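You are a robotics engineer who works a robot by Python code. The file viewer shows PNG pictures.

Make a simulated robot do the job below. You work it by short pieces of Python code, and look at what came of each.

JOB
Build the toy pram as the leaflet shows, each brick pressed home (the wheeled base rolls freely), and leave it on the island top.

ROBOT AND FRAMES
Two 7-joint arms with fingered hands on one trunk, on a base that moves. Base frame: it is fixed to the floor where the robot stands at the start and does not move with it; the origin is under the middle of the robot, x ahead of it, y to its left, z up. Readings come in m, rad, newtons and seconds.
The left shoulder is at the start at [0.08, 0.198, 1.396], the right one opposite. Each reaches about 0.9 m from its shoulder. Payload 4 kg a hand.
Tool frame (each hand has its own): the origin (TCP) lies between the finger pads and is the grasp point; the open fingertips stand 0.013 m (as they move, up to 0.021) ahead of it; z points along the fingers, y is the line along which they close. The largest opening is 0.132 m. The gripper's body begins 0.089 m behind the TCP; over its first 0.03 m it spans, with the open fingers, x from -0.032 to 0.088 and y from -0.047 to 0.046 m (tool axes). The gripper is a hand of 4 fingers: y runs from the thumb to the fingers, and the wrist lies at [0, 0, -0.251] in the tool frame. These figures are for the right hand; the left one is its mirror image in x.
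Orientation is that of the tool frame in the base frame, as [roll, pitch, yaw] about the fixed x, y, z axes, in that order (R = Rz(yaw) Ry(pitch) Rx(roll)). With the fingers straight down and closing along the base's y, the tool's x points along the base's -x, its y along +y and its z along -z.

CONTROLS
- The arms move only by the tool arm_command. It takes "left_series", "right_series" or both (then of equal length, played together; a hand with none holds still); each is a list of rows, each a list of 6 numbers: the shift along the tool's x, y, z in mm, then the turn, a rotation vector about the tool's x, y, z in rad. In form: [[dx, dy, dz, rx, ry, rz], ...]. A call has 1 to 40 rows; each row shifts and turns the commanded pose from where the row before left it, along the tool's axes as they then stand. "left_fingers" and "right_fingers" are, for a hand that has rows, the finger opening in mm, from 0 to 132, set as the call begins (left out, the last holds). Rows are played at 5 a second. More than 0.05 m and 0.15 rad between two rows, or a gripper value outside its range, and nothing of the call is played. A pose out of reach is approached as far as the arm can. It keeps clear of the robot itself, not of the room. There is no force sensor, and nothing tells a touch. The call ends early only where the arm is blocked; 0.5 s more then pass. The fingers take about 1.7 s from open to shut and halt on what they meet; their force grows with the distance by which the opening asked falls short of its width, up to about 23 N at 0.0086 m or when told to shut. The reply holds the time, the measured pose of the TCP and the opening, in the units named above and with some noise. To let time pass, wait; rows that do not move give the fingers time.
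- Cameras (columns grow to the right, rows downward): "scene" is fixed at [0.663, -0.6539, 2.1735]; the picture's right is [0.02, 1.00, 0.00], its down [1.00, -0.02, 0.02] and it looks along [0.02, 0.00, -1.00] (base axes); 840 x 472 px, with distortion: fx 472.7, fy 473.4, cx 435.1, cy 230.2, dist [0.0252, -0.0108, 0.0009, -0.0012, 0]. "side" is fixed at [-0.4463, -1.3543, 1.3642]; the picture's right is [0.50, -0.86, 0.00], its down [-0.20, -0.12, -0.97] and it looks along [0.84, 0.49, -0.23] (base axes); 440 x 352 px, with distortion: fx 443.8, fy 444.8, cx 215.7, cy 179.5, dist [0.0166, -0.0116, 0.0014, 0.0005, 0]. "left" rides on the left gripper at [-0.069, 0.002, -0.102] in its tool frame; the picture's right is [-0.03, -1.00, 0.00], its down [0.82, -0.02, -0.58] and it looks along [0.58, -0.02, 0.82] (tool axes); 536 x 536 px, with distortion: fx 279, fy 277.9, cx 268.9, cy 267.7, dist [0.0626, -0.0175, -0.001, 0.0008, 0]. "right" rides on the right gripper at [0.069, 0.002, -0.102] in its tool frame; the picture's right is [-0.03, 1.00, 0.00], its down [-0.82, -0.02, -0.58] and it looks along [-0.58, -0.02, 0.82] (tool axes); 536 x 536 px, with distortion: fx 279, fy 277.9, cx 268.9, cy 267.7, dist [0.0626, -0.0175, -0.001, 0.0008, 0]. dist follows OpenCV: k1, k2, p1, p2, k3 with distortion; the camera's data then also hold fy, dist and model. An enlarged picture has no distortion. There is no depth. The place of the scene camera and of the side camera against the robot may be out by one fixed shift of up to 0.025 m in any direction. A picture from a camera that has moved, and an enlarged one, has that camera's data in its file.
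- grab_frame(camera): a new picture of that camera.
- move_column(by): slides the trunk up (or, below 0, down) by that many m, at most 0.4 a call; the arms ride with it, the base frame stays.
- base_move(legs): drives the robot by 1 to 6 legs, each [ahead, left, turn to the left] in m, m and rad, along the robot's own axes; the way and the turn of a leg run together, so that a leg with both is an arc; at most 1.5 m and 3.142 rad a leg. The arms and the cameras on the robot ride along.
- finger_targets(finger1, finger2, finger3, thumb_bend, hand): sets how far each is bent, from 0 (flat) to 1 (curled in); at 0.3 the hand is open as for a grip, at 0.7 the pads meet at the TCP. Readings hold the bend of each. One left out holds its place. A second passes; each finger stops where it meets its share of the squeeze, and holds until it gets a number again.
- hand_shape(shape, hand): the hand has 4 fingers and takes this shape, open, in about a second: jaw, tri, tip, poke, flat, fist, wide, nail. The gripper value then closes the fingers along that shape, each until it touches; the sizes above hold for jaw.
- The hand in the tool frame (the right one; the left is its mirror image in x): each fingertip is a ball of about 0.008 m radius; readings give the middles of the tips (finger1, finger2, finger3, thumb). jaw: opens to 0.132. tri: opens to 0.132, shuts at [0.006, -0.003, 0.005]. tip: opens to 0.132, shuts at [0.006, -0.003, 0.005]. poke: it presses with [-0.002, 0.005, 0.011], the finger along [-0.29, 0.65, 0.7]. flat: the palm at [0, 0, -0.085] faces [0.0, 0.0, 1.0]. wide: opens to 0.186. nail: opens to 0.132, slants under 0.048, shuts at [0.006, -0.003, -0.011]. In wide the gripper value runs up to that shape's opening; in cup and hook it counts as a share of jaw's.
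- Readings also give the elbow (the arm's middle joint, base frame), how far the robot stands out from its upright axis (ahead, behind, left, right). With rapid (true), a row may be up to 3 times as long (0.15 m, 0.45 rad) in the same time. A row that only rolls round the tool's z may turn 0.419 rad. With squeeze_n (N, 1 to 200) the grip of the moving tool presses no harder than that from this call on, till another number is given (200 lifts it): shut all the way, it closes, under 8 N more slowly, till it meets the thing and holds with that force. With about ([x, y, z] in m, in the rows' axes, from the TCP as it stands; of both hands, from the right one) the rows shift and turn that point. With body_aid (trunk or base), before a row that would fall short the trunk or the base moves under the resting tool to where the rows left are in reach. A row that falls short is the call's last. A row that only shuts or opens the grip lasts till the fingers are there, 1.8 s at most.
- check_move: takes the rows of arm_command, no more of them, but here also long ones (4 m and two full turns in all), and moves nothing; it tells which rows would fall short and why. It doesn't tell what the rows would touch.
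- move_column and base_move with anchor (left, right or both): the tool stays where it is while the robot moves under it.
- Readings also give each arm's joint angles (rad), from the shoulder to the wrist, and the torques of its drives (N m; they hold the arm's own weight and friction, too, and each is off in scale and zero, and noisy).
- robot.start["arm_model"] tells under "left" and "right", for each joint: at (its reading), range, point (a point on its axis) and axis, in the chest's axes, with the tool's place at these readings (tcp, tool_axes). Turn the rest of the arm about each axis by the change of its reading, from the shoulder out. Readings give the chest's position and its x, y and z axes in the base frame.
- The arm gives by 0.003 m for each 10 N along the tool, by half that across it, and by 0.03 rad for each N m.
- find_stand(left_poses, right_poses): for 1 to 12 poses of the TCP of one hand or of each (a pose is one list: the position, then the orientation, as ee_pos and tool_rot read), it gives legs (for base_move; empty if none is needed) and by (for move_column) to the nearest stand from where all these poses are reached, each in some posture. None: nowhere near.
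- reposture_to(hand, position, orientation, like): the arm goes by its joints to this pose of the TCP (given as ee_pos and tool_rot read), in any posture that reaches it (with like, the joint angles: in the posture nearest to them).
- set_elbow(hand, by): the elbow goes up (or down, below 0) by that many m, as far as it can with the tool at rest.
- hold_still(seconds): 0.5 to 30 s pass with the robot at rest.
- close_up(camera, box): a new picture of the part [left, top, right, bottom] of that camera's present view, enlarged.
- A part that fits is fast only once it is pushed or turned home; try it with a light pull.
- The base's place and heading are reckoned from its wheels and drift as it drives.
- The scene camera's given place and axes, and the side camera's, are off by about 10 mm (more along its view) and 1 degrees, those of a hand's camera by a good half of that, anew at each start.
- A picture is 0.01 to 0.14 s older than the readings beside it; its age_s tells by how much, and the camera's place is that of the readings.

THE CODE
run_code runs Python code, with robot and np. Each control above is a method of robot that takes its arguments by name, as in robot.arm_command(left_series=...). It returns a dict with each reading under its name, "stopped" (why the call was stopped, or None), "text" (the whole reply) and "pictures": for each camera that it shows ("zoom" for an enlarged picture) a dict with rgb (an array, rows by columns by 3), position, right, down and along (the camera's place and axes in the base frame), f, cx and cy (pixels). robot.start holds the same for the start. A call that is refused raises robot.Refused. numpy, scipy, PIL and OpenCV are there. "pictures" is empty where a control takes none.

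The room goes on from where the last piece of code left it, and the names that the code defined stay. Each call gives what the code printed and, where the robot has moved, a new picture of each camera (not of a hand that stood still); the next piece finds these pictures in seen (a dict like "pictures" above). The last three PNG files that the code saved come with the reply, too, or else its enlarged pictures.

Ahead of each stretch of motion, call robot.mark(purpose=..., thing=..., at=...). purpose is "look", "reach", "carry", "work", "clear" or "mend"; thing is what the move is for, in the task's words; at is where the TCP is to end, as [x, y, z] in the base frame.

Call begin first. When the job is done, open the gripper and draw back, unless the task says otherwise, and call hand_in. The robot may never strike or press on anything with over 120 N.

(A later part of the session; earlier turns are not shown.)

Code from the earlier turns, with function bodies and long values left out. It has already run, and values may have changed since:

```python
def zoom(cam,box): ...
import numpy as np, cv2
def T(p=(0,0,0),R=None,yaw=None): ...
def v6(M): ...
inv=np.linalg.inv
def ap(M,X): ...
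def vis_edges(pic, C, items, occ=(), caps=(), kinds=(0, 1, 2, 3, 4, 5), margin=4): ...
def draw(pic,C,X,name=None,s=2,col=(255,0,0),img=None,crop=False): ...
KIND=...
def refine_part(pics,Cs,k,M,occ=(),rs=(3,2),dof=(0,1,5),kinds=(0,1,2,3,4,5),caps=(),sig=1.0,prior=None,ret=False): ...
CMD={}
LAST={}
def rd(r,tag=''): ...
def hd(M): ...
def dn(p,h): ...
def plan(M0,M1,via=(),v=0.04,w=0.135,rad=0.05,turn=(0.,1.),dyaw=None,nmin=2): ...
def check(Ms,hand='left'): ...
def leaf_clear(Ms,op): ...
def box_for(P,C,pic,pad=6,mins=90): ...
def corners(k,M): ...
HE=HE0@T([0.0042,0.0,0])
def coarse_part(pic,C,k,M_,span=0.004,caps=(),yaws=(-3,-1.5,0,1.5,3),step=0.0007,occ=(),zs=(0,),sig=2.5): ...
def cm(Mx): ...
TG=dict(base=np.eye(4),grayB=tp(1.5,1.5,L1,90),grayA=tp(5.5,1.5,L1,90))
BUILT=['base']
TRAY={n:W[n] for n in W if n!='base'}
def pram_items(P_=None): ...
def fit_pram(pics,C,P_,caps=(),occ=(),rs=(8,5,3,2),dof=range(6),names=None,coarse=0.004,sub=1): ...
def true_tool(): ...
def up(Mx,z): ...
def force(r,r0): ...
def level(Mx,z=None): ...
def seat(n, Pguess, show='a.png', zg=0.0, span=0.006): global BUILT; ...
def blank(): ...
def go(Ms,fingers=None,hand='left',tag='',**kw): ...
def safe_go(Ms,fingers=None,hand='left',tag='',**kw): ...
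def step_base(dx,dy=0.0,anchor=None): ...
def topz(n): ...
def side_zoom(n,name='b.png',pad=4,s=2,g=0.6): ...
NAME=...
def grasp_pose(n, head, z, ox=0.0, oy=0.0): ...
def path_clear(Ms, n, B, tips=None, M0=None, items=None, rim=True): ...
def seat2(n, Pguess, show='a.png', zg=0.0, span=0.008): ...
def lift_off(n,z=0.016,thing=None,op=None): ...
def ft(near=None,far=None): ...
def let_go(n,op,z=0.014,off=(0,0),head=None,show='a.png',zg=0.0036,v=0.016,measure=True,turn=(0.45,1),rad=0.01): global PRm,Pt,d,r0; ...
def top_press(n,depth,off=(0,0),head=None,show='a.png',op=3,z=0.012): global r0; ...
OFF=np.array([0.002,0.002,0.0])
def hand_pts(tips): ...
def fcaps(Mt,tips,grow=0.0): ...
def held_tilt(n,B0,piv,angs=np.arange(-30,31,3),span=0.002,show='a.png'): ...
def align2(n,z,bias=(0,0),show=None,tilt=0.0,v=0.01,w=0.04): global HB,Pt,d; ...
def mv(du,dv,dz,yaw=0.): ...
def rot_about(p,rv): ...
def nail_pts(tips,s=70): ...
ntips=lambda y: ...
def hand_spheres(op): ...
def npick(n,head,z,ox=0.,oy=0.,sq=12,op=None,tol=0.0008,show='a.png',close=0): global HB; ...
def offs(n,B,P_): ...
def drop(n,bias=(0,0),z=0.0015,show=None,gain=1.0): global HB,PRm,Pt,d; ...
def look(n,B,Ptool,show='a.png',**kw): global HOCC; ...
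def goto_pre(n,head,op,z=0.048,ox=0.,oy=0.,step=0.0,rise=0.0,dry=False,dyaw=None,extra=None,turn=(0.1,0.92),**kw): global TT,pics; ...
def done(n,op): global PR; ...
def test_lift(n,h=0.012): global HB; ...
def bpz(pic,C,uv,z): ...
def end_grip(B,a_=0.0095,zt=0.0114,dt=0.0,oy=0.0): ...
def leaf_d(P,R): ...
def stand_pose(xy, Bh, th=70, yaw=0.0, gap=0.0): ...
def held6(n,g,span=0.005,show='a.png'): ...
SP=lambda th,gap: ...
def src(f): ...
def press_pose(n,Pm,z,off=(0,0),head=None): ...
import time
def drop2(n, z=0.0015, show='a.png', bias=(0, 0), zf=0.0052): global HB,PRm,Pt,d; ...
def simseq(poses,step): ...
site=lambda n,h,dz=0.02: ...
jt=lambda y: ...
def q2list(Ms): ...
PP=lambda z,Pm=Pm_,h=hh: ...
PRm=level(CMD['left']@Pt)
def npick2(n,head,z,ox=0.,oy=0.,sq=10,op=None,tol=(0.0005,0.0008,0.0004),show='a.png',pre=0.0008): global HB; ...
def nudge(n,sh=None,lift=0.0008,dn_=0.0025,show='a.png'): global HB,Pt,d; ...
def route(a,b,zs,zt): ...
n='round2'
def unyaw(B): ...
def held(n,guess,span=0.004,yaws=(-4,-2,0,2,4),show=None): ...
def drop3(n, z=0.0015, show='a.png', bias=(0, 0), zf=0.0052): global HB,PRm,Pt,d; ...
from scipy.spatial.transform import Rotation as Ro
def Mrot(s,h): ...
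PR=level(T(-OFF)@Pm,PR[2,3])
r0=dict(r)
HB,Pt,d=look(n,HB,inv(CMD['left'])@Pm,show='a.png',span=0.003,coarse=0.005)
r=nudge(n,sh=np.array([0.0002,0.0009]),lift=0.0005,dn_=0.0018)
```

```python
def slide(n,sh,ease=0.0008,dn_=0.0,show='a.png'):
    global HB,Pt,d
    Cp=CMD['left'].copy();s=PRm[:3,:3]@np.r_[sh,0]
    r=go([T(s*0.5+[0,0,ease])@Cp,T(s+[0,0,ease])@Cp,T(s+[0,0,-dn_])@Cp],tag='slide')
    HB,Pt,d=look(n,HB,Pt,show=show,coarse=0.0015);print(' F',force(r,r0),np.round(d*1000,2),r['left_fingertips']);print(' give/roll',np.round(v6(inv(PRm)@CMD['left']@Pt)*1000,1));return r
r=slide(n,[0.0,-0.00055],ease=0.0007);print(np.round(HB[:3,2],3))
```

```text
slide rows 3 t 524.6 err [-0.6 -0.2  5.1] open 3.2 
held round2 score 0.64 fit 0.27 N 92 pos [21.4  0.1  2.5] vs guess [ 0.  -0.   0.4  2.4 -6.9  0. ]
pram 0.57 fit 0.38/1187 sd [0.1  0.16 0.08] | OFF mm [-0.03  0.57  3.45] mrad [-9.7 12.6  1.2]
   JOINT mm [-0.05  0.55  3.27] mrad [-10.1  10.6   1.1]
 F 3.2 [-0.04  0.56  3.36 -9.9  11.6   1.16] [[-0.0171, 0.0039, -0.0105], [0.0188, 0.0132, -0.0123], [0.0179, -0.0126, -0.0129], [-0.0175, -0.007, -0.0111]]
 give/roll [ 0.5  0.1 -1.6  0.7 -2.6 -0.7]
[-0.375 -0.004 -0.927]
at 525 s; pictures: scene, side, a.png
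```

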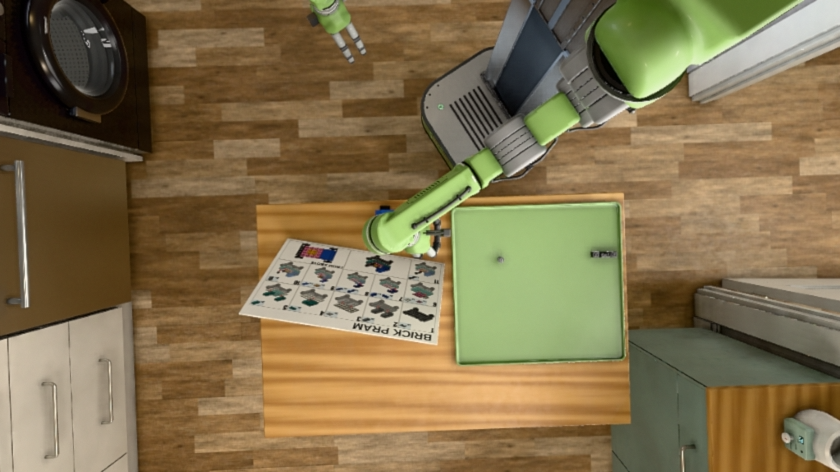

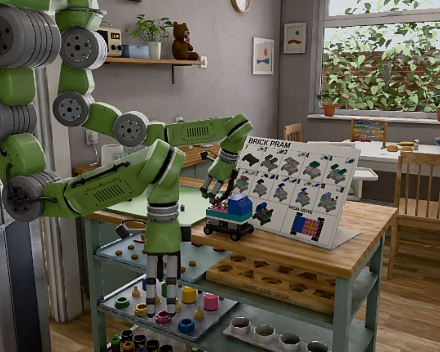

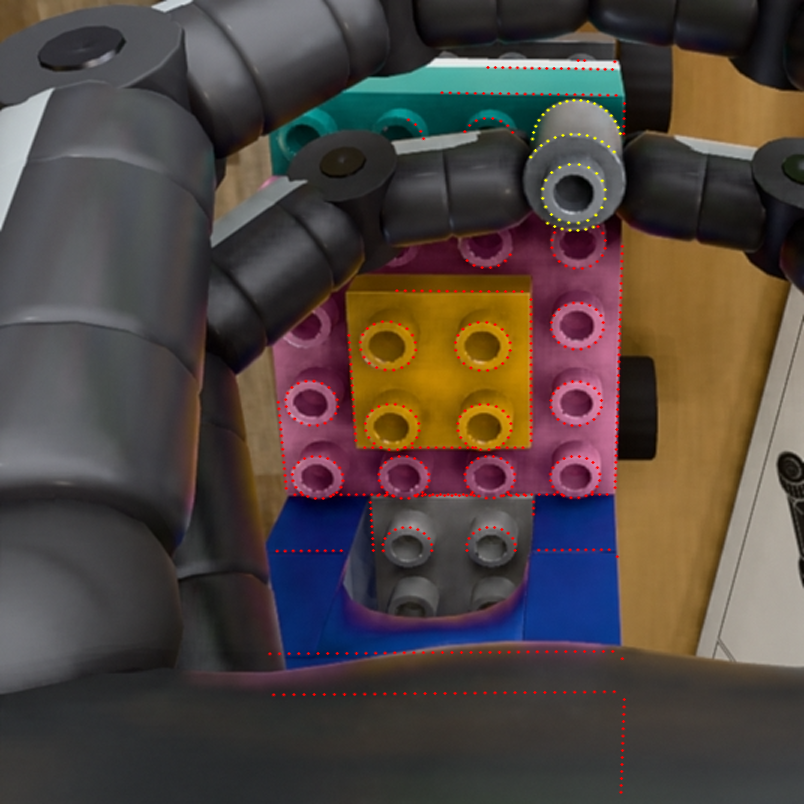

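```python
r=nudge(n,sh=np.array([0.0,-0.0001]),lift=0.0004,dn_=0.0016);print(np.round(HB[:3,2],3))
```

```text
nudge rows 4 t 525.7 err [-0.5  1.8  4.6] open 3.1 
held round2 score 0.56 fit 0.23 N 87 pos [21.4  0.1  2.9] vs guess [ -0.2   0.   -0.2 -10.4  17.   -0. ]
pram 0.57 fit 0.39/1168 sd [0.11 0.16 0.09] | OFF mm [-0.41 -0.1   2.37] mrad [ 1.8 -9.4 -0.3]
   JOINT mm [-0.57 -0.12  1.69] mrad [  1.2 -10.3  -0.3]
 F 1.3 [-0.49 -0.11  2.03  1.51 -9.83 -0.31] [[-0.0171, 0.0039, -0.0105], [0.0188, 0.0132, -0.0123], [0.0179, -0.0126, -0.0129], [-0.0175, -0.007, -0.0111]]
 give/roll [ 0.9  0.5 -0.6 -0.4  0.4  0.8]
[-0.358 -0.014 -0.934]
at 526 s; pictures: scene, side, a.png
```

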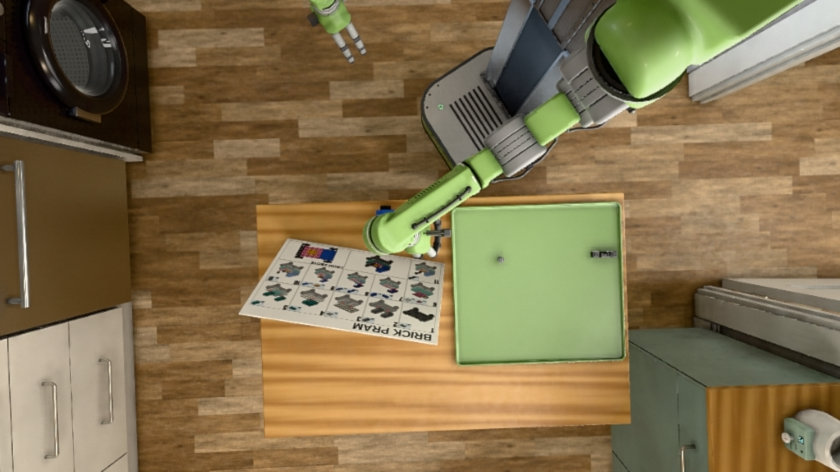

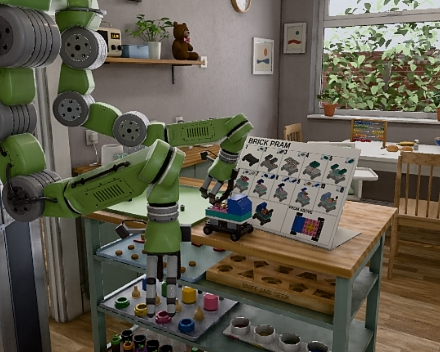

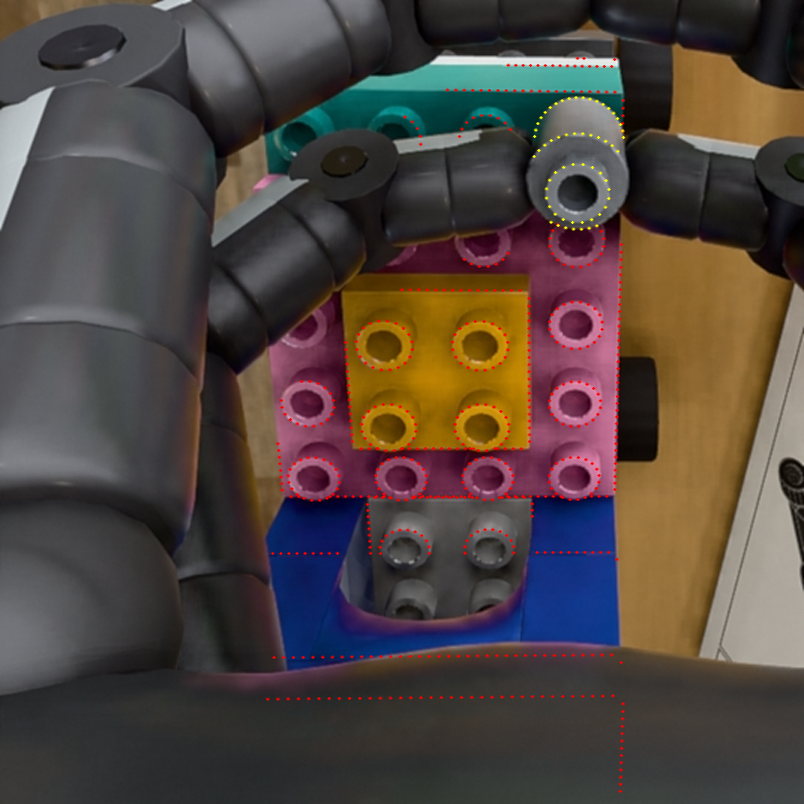

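```python
Cp=CMD['left'].copy();Pm=level(Cp@Pt,PRm[2,3]);e=press_pose(n,Pm,0.012,(0.019,0),head=85)
pf=np.array([0.019,0,-0.001]);p0=ap(Cp,pf[None])[0];p1=ap(e,pf[None])[0];print(np.round((p1-p0)*1000,1))
rv=Ro.from_matrix(e[:3,:3]@Cp[:3,:3].T).as_rotvec()
def Mr(s,h,l):
    Rm=np.eye(4);Rm[:3,:3]=Ro.from_rotvec(rv*s).as_matrix();dp=p1-p0;return T(p0+[dp[0]*l,dp[1]*l,dp[2]*h])@Rm@T(-p0)@Cp
Ms=[Mr(0,0.1,0),Mr(0,0.4,0),Mr(0.1,0.75,0.1),Mr(0.35,1,0.4),Mr(0.62,1.03,0.7),Mr(0.87,1.02,0.95),e]
print(check(Ms,'left')[:40],q2list(Ms))
it={**{m:PR@TG[m] for m in BUILT},n:T(-OFF)@Pm@TG[n]@T([0,0,0.003])};print(path_clear(Ms,None,None,tips=ntips(0.019),items=it))
r=go([Cp],fingers=22,tag='open',squeeze_n=200);print(r['left_fingertips'])
r=go(Ms,tag='rise');r0=dict(r)
B_,Pt,d=seat2(n,inv(CMD['left'])@Pm,show='a.png',zg=0.003);print(' rolled',np.round(v6(inv(Pm)@CMD['left']@Pt)*1000,1));PRm=level(CMD['left']@Pt)
```

```text
[-0.3 -0.4 29.4]
every row is in reach
left fingertips at [-0.21 -0.22 -0.26 -0.34 -0.41 -0.45 -0.47]
[(0, {'teal1': -0.7, 'pink': 3.4, 'round2': 3.0}), (1, {'teal1': 4.2, 'round2': 3.0}), (2, {'round2': 6.0})]
open rows 1 t 526.8 err [0.4 2.  2.6] open 21.4 
[[-0.0178, 0.0194, -0.0107], [0.0184, 0.0182, -0.0114], [0.0181, -0.0191, -0.0109], [-0.0174, -0.0182, -0.0114]]
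rise rows 7 t 528.5 err [-0.4  1.1  3.6] open 21.5 
 coarse 0.48
seat round2 pram 0.51/1484 part 0.51 0.34/98 off mm [-1.16 -0.07  1.83] mrad [ 12.3  -9.  -17.4]
 rolled [ 0.4 -0.4 -0.5 -1.  -1.6  2.9]
at 528 s; pictures: scene, left, side, a.png
```

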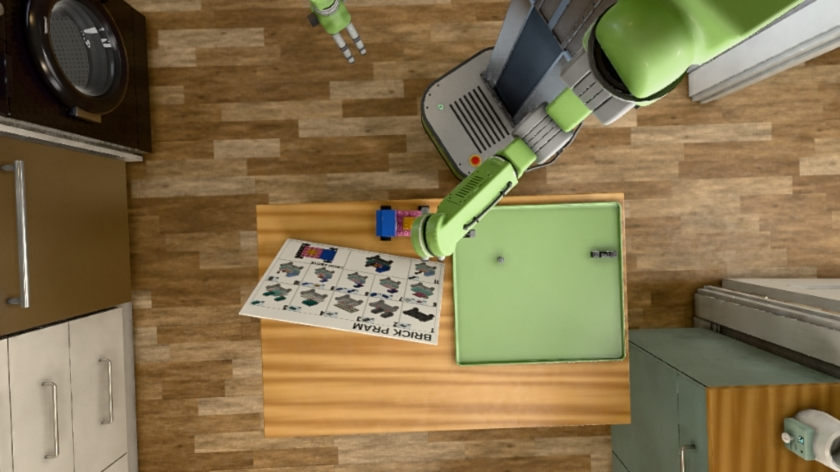

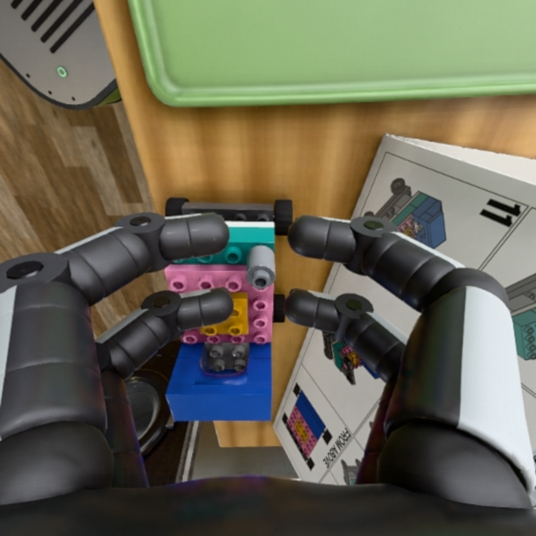

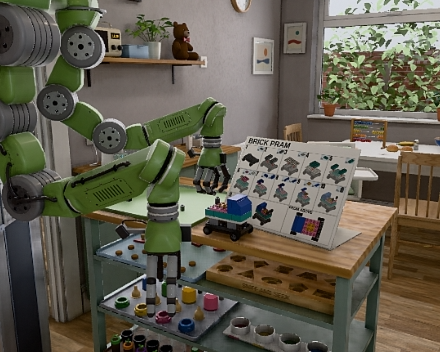

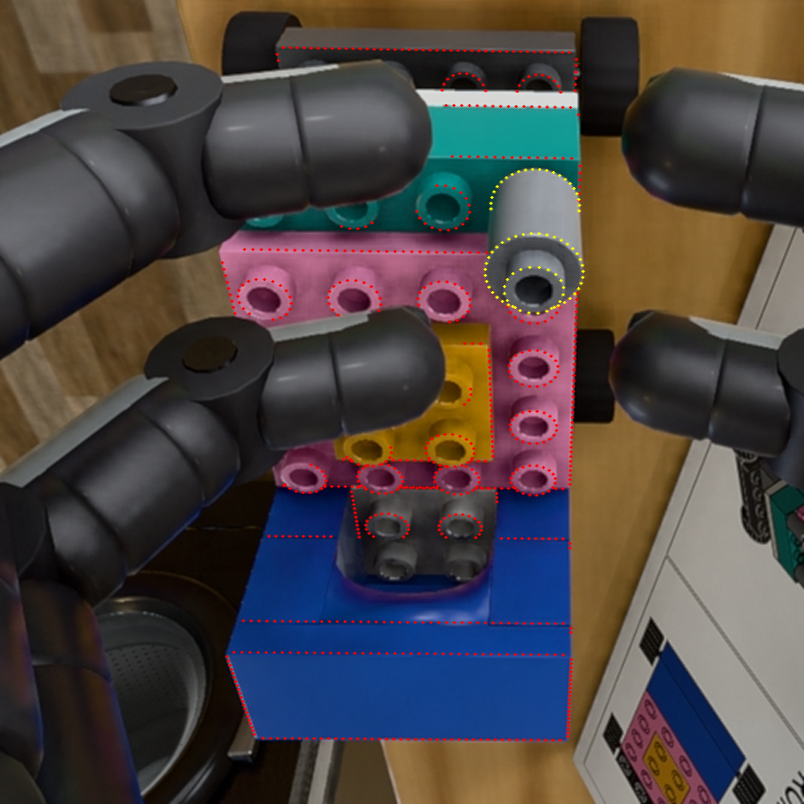

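```python
Pm_=PRm.copy();hh=np.degrees(hd(CMD['left']))
PP=lambda z,Pm=Pm_,h=hh,m=n:press_pose(m,Pm,z,(0.0187,0),h)
robot.mark(purpose='work',thing=NAME[n],at=[float(v) for v in PP(0)[:3,3]])
r=go([PP(0.011),PP(0.010),PP(0.009),PP(0.008),PP(0.007)],fingers=0,tag='close',squeeze_n=200);print(r['left_fingertips'])
if r['left_opening']>0.001: r=go([PP(0.0065)],tag='shut');print(r['left_fingertips'])
r0=dict(r)
B_,Pt,d=seat(n,inv(CMD['left'])@PRm,show='a.png',zg=0.003,span=0.002);tips=np.array(r['left_fingertips']);print('vertex over',ap(inv(Pt),np.array([[0.0187,tips[1:3,1].mean(),-0.001]]))*1000,topz(n))
```

```text
close rows 5 t 529.9 err [-0.9  1.2  2.5] open 0.1 
[[-0.0181, 0.006, -0.0102], [0.0178, 0.0056, -0.0107], [0.0183, -0.0056, -0.0106], [-0.0176, -0.0063, -0.0096]]
seat round2 pram 0.55/719 part 0.48 0.38/35 off mm [-8.11 -1.42 -9.8 ] mrad [ -58.8 -111.2   14.1]
vertex over [[ 56.3036 -24.0905  79.9755]] 0.0742
at 530 s; pictures: scene, left, side, a.png
```

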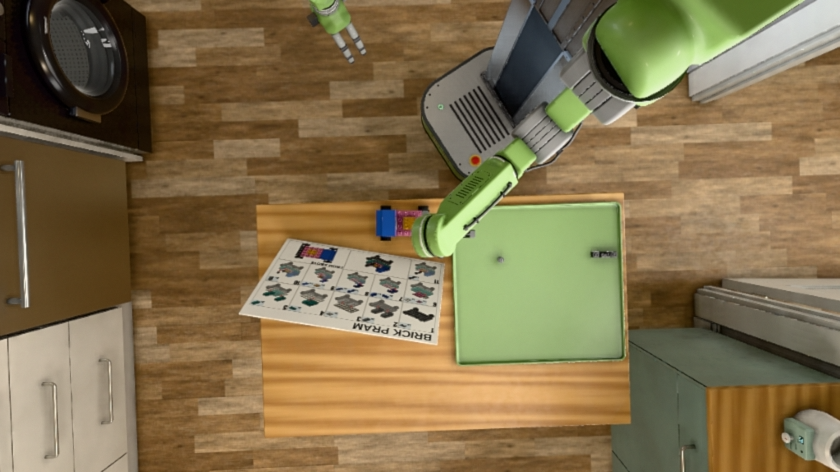

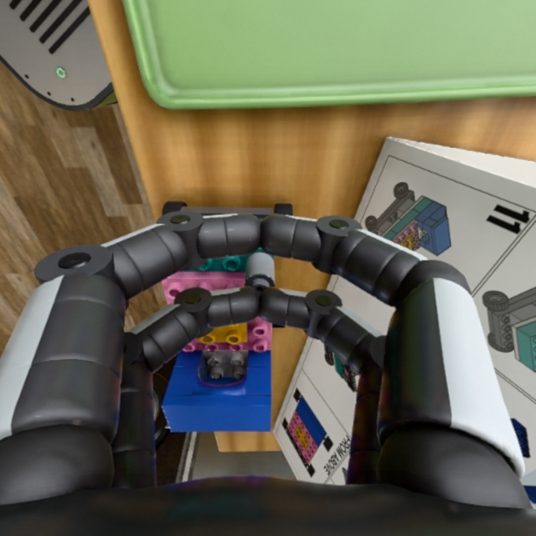

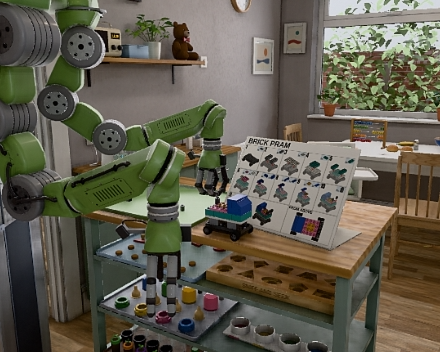

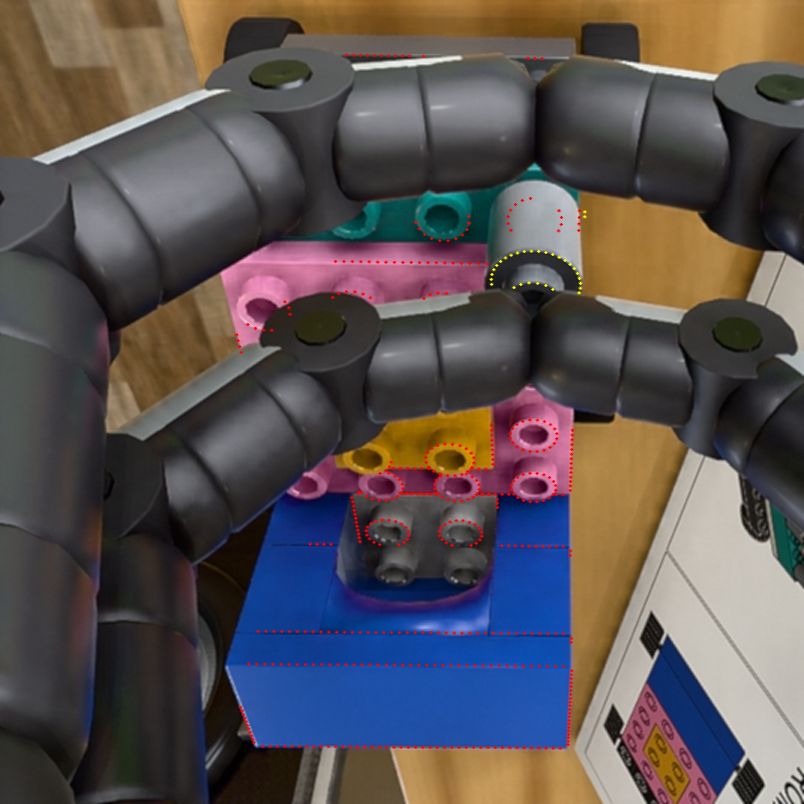

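```python
r=go([PP(z) for z in (0.0045,0.0025,0.0005,-0.0015,-0.0035,-0.0045)],tag='press');print(' F',force(r,r0),r['left_fingertips'])
q=zoom('left',[150,190,330,370]);caps=fcaps(np.eye(4),LAST['left_fingertips'],-0.0005)
Pt,e_,N_,sd_x=fit_pram([q],HE,inv(up(CMD['left'],0.003))@PRm,caps,[(KIND[n],inv(up(CMD['left'],0.003))@PRm@TG[n])],coarse=0.003,rs=(8,5,3,2))
print(e_,N_,'give/roll',np.round(v6(inv(PRm)@CMD['left']@Pt)*1000,1),'vertex',ap(inv(Pt),np.array([[0.0187,0,-0.001]]))*1000)
X,Tn,K=vis_edges(q,HE,[(KIND[n],Pt@TG[n])],pram_items(Pt),caps);draw(q,HE,X,'a.png',1.7,(255,255,0))
side_zoom(n,s=2,pad=10)
```

```text
press rows 6 t 531.3 err [-0.7  1.3  6.8] open 0.1 
 F 6.2 [[-0.0182, 0.0041, -0.0112], [0.0189, 0.0055, -0.0119], [0.0185, -0.0047, -0.0124], [-0.0181, -0.0056, -0.011]]
0.3722689411330906 410 give/roll [  1.2  -0.2  -3.    1.4 -11.1   6.9] vertex [[ 55.4659 -24.0971  72.1647]]
at 531 s; pictures: scene, left, side, a.png, b.png
```

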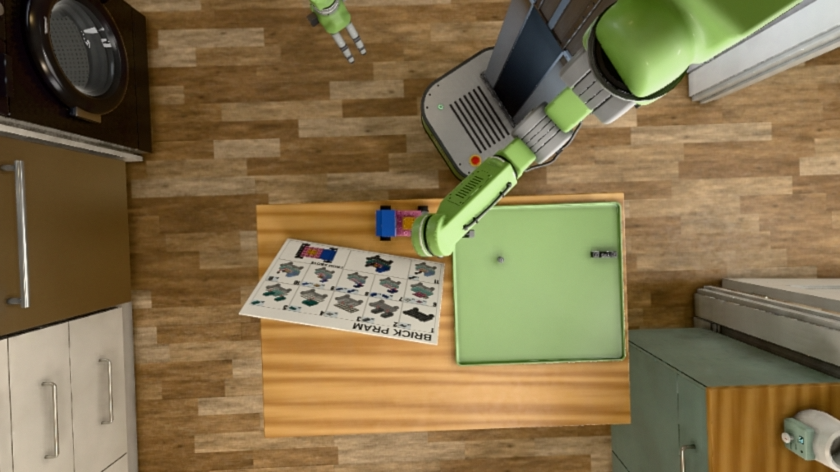

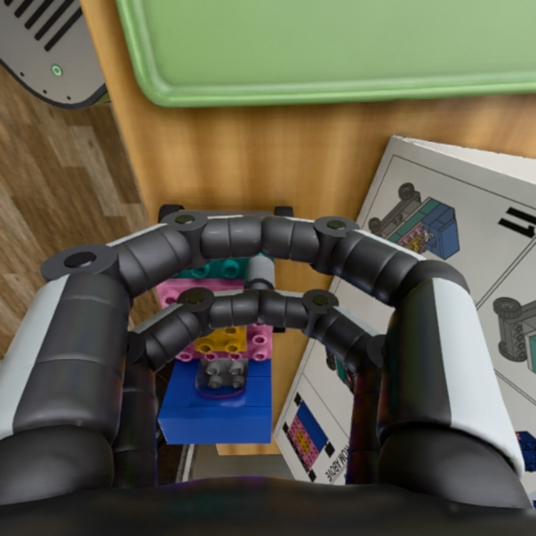

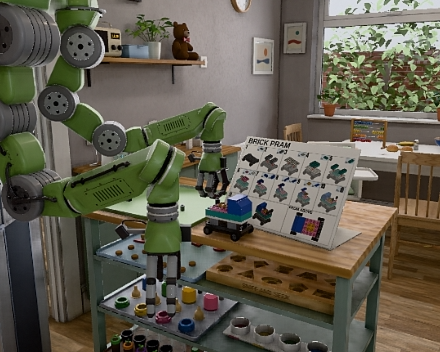

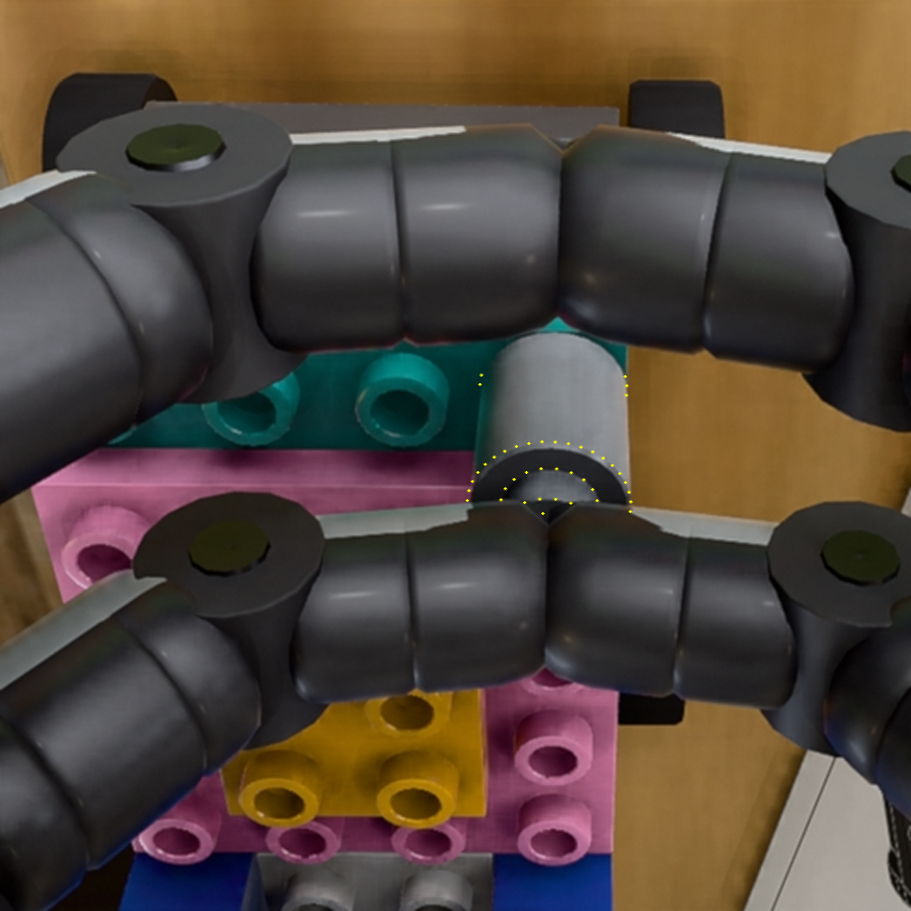

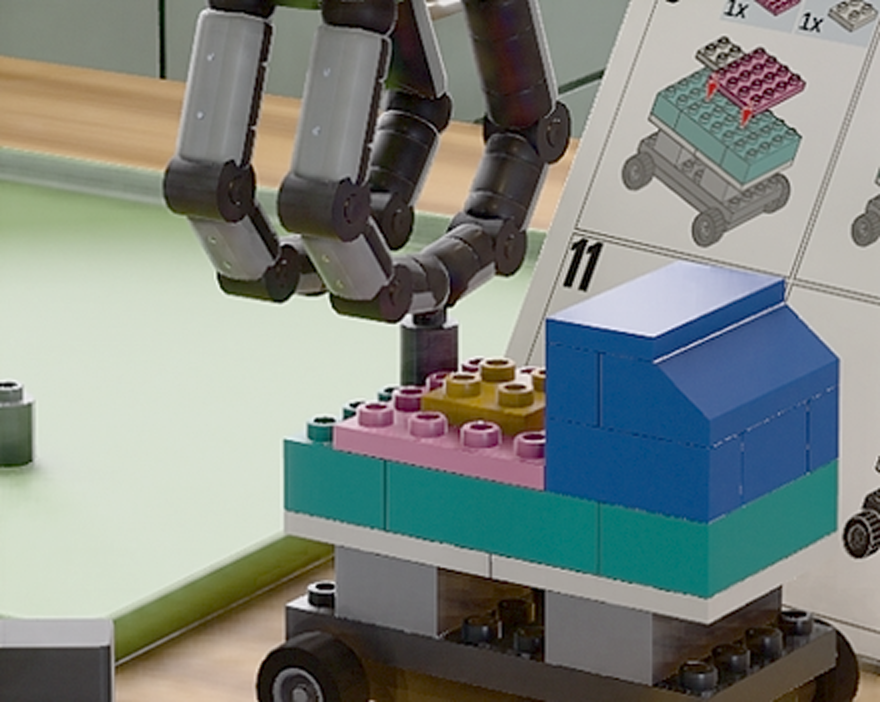

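```python
r=lift_off(n,z=0.004)
robot.mark(purpose='clear',thing=NAME[n],at=[float(v) for v in PP(0.012)[:3,3]])
r=go([PP(0.008),PP(0.012)],fingers=24,tag='rise',squeeze_n=200)
r=rd(robot.hold_still(seconds=0.5),'hold') or LAST
B_,Pt,d=seat2(n,inv(CMD['left'])@PRm@T([0.0008,0,0]),show='a.png')
PRm=level(CMD['left']@Pt);PR=level(T(-OFF)@PRm,PR[2,3])
# height only, with the brick held on its stud's axis
p=zoom('left',box_for(corners(KIND[n],Pt@TG[n]),HE,robot.grab_frame(camera='left')['pictures']['left'],pad=20));caps=fcaps(np.eye(4),LAST['left_fingertips'],-0.0005)
B,e2,N2=refine_part([p],[HE],KIND[n],Pt@TG[n],[x for x in pram_items(Pt)[:-1]],rs=(8,5,3,2),dof=(2,),caps=caps);print('z only',np.round(offs(n,B,Pt)*1000,2),e2,N2)
```

```text
lift off rows 1 t 532.0 err [-0.2  1.2  2. ] open 0.1 
rise rows 2 t 532.8 err [0.9 1.8 3.5] open 17.9 
 coarse 0.49
seat round2 pram 0.51/1563 part 0.52 0.44/80 off mm [-0.35 -0.05 -0.68] mrad [ -0.1 -14.8 -17.5]
z only [ 0.   -0.    0.18  0.    0.   -0.  ] 0.7255861381162584 81
at 533 s; pictures: scene, left, side, a.png
```

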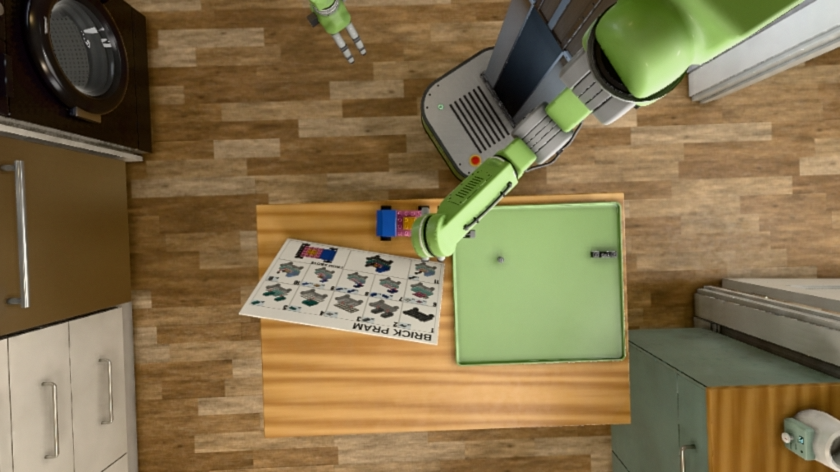

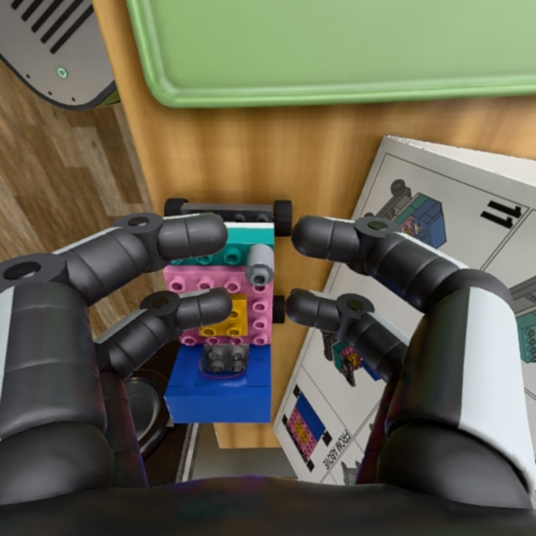

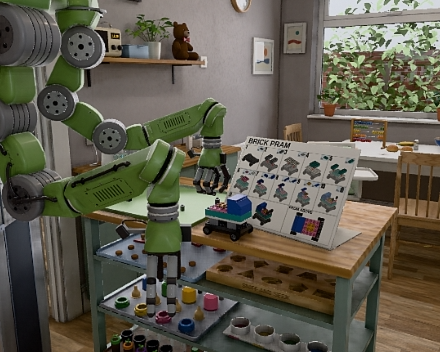

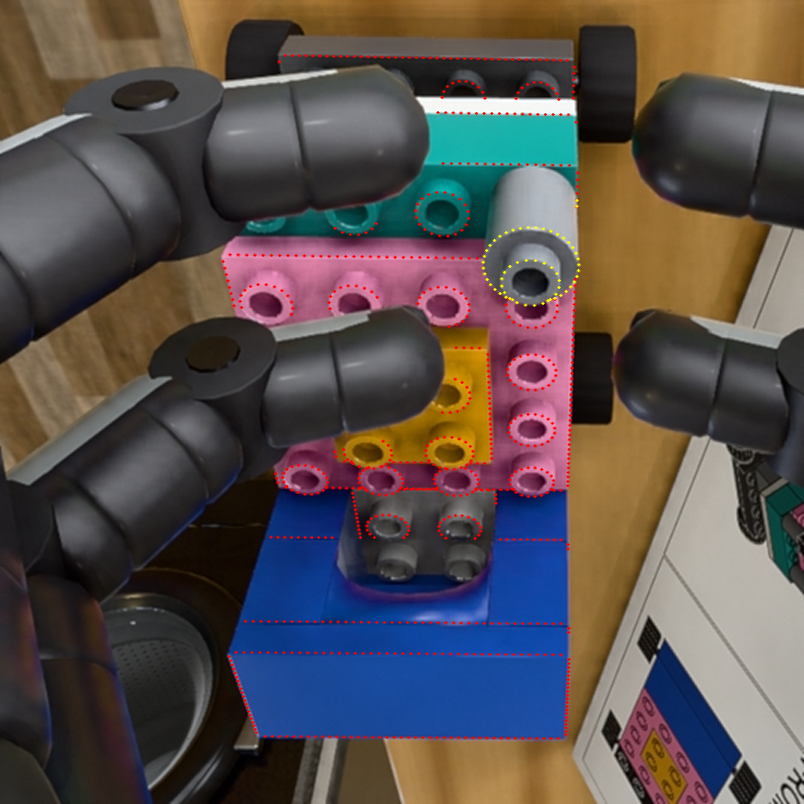

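```python
n='round1';print(BUILT,list(TRAY))
CUSTOM=lambda a,b,zs,zt:[[a[0]+0.012,a[1]+0.014,a[2]+0.004],[0.785,-0.575,0.98],[b[0]-0.004,b[1]-0.003,b[2]+0.012]]
Ms=goto_pre(n,110,24,z=0.046,ox=0.019,step=-0.10,dry=True);print(q2list(Ms),[float(round(leaf_clear([m],0.045),3)) for m in Ms],check(Ms,'left')[:40]);print(np.round([m[:3,3] for m in Ms],3))
```

```text
['base', 'grayB', 'grayA', 'white1', 'white2', 'teal4', 'teal3', 'teal2', 'teal1', 'pink', 'white22', 'blue3a', 'blue2', 'blue3b', 'bluearch', 'slope', 'yellow', 'tile', 'round2'] ['round1', 'blackarch']
rows 9 leaflet 0.05 q2 -0.5 heading 110.0
 gaps []
[-0.48 -0.5  -0.5  -0.48 -0.43 -0.36 -0.27 -0.2  -0.19] [0.067, 0.057, 0.042, 0.053, 0.081, 0.094, 0.112, 0.126, 0.128] every row is in reach
left fingertips at
[[ 0.704 -0.671  0.987]
 [ 0.72  -0.652  0.988]
 [ 0.747 -0.621  0.985]
 [ 0.774 -0.589  0.98 ]
 [ 0.801 -0.559  0.971]
 [ 0.829 -0.53   0.96 ]
 [ 0.857 -0.502  0.946]
 [ 0.873 -0.487  0.935]
 [ 0.876 -0.484  0.928]]
at 533 s; pictures: scene, side
```

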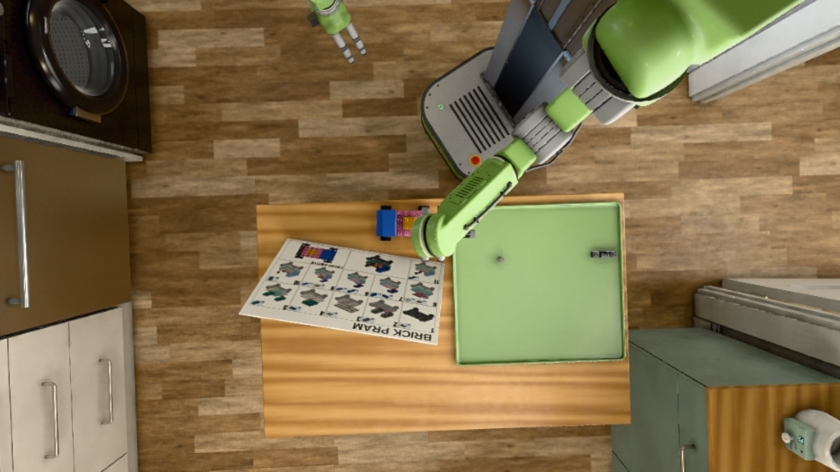

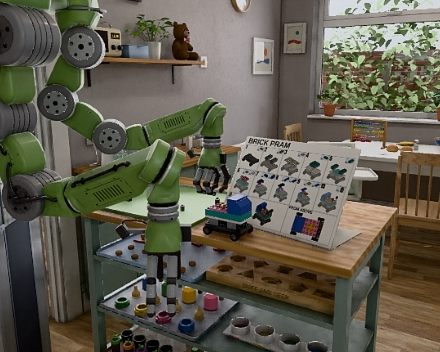

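```python
robot.mark(purpose='reach',thing=NAME[n],at=[float(v) for v in cm(grasp_pose(n,110,0.0062,0.019))[:3,3]])
r=safe_go(Ms,tag='pre '+n);CUSTOM=None
r=step_base(-0.10);time.sleep(1.0)
g=inv(true_tool())@TRAY[n];f=robot.grab_frame(camera='left')['pictures']['left'];p=zoom('left',box_for(corners(KIND[n],g),HE,f,pad=30));caps=fcaps(np.eye(4),LAST['left_fingertips'],-0.001)
s_,B=coarse_part(p,HE,KIND[n],g,0.010,caps,(0,),0.0008,zs=(-.004,-.002,0,.002,.004));print(s_,np.round(g[:3,3]*1000,1),np.round(B[:3,3]*1000,1))
B,p=held(n,B,span=0.002,show='a.png');print(np.round(B[:3,2],3))
r_=robot.grab_frame(camera='left');print(np.round((np.array(r_['left_ee_pos'])-CMD['left'][:3,3])*1000,1) if 'left_ee_pos' in r_ else list(r_))
```

```text
pre round1 rows 9 t 535.5 err [-0.8  2.5  2.4] open 22.8 
base None [ 0.1545 -0.4254 -1.059 ] 537.2
 cmd vs readings [-8.1  1.5 -3.7  1.4  7.1 -0.7] [-7.7  2.6 -4.6 -0.6  6.  -2.7]
0.6389403658189211 [16.9 -2.1 46. ] [22.8 -4.3 50. ]
held round1 score 0.61 fit 0.23 N 107 pos [23.5 -4.1 50.9] vs guess [-0.8 -0.2 -0.9 -1.1  1.  -0. ]
[-0.001  0.001 -1.   ]
['stopped', 'text', 'taken', 'pictures']
at 537 s; pictures: scene, right, left, side, a.png
```

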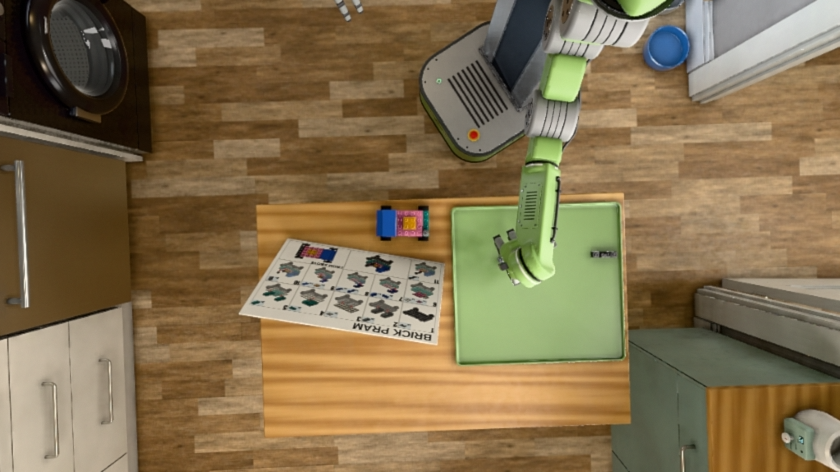

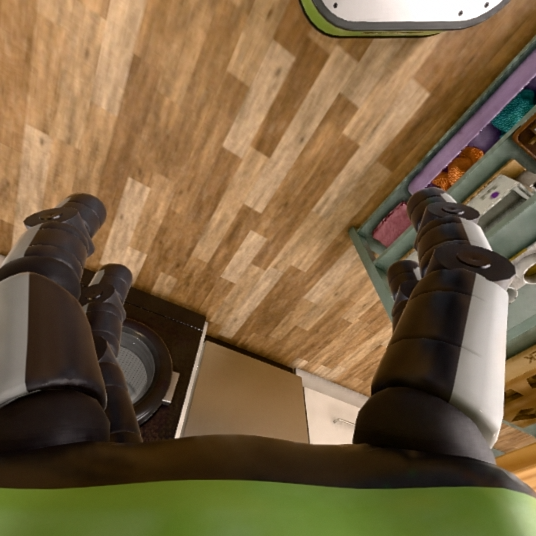

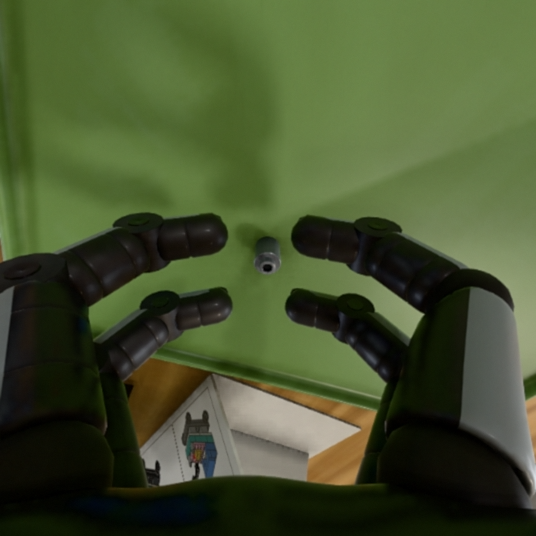

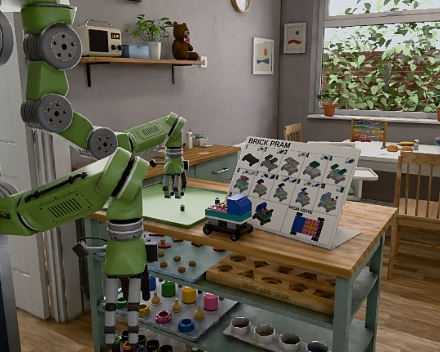

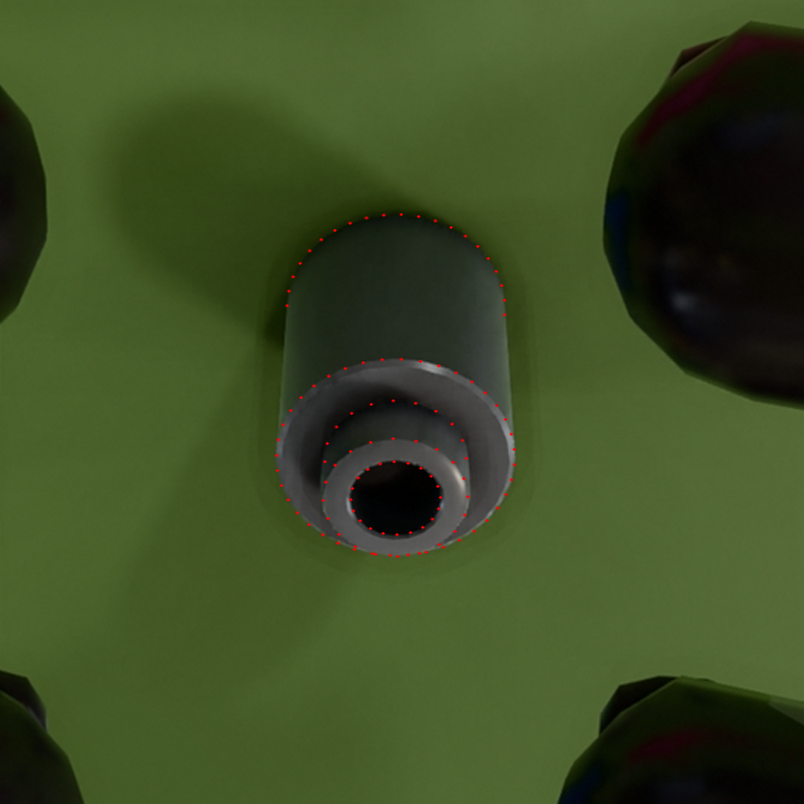

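```python
Cp=CMD['left'].copy();e=Cp@T([(0.0235+0.0169)/2-0.019,-0.003,0.0465-0.029])
r=go(plan(Cp,e,v=0.012),tag='down')
g=inv(e)@Cp@B;g[:3,3]+=[-0.003,0.001,-0.002];p=zoom('left',box_for(corners(KIND[n],g),HE,f,pad=30))
s_,B=coarse_part(p,HE,KIND[n],g,0.008,caps,(0,),0.0008,zs=(-.004,-.002,0,.002,.004));B,p=held(n,B,span=0.002);print(np.round(B[:3,2],3))
TT=dn(TRAY[n][:3,3],hd(CMD['left']))@T(-B[:3,3]);print('true-cmd',np.round((TT[:3,3]-CMD['left'][:3,3])*1000,1));blank()
```

```text
down rows 3 t 539.0 err [-3.2  4.   3.1] open 22.8 
held round1 score 0.55 fit 0.31 N 101 pos [21.2  1.2 31.3] vs guess [-3.1 -1.1 -3.9 -3.3  1.6 -0. ]
[-0.004  0.003 -1.   ]
true-cmd [-3.6  3.2  2.8]
at 539 s; pictures: scene, right, left, side, n.png
```

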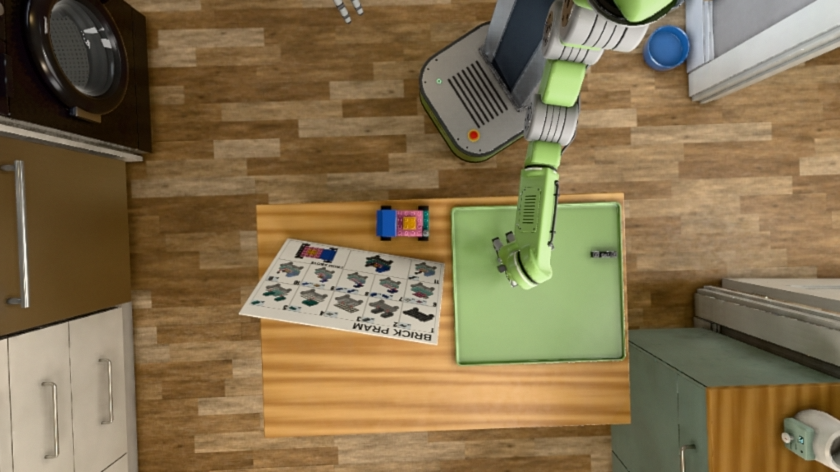

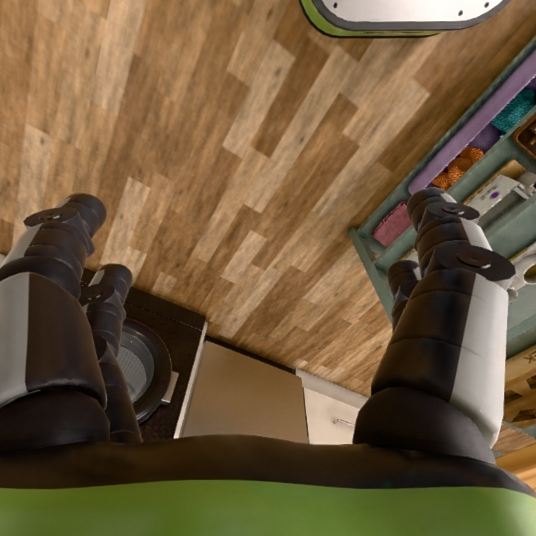

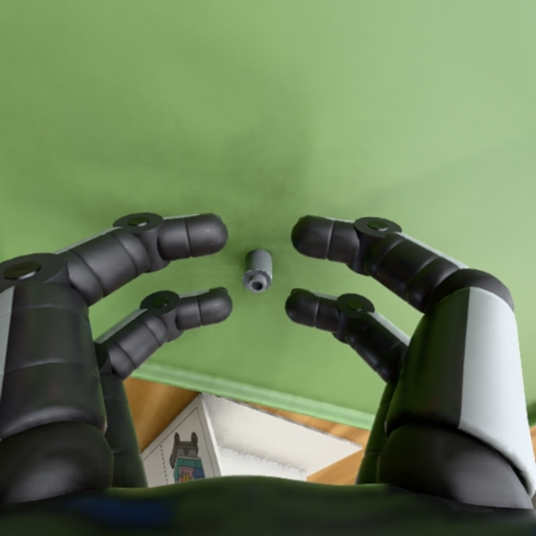

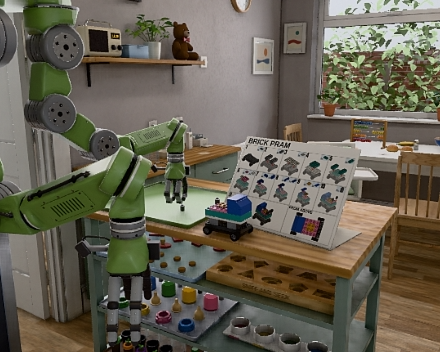

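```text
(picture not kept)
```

```python
OFF[:]=[0.003,-0.002,-0.001]
r=npick2(n,np.degrees(hd(CMD['left'])),0.0066,ox=0.0187,sq=8,op=None,pre=0.0003,tol=(0.0006,0.0012,0.001))
HB=unyaw(HB);test_lift(n);HB=unyaw(HB);print(np.round(HB[:3,3]*1000,1))
```

```text
down rows 4 t 540.0 err [-3.9  4.1  2.8] open 22.8 
held round1 score 0.68 fit 0.36 N 96 pos [18.1  0.1  6.4] vs guess [ 0.5  0.4  0.5 -1.6 -9.7  0. ]
 F -0.0 [[-0.0184, 0.0205, -0.0111], [0.0177, 0.0204, -0.0109], [0.0187, -0.02, -0.0112], [-0.0182, -0.019, -0.0109]]
centre rows 1 t 540.7 err [-4.4  4.6  2.1] open 22.8 
held round1 score 0.70 fit 0.36 N 99 pos [19.7 -0.3  6.4] vs guess [-0.8 -0.6  0.2 -3.9 12.9  0. ]
grip 0 rows 1 t 542.5 err [-4.4  4.7  2.1] open 3.8 
 F 0.0 [[-0.0178, 0.0042, -0.0112], [0.0182, 0.0126, -0.0123], [0.0179, -0.0146, -0.0112], [-0.0184, -0.0069, -0.0112]]
held round1 score 0.71 fit 0.39 N 81 pos [19.6 -0.1  5.3] vs guess [ 0.   0.1  1.1  4.3  3.9 -0. ]
 up [-0.007 -0.002 -1.   ]
lift rows 3 t 543.5 err [-3.6  3.4  3.3] open 3.7 
[[-0.0178, 0.0042, -0.0112], [0.0182, 0.0126, -0.0123], [0.0179, -0.0146, -0.0112], [-0.0178, -0.007, -0.013]]
sunk? [(-0.002, 0.55), (0, 0.67), (0.002, 0.68), (0.005, 0.21), (0.008, 0.21), (0.011, 0.13)]
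held round1 score 0.71 fit 0.38 N 79 pos [19.8 -0.2  5.5] vs guess [-1.8  0.2  1.8  1.8  1.3 -0. ]
 up [-0.006  0.    -1.   ]
[19.8 -0.2  5.5]
at 544 s; pictures: scene, left, side, a.png
```

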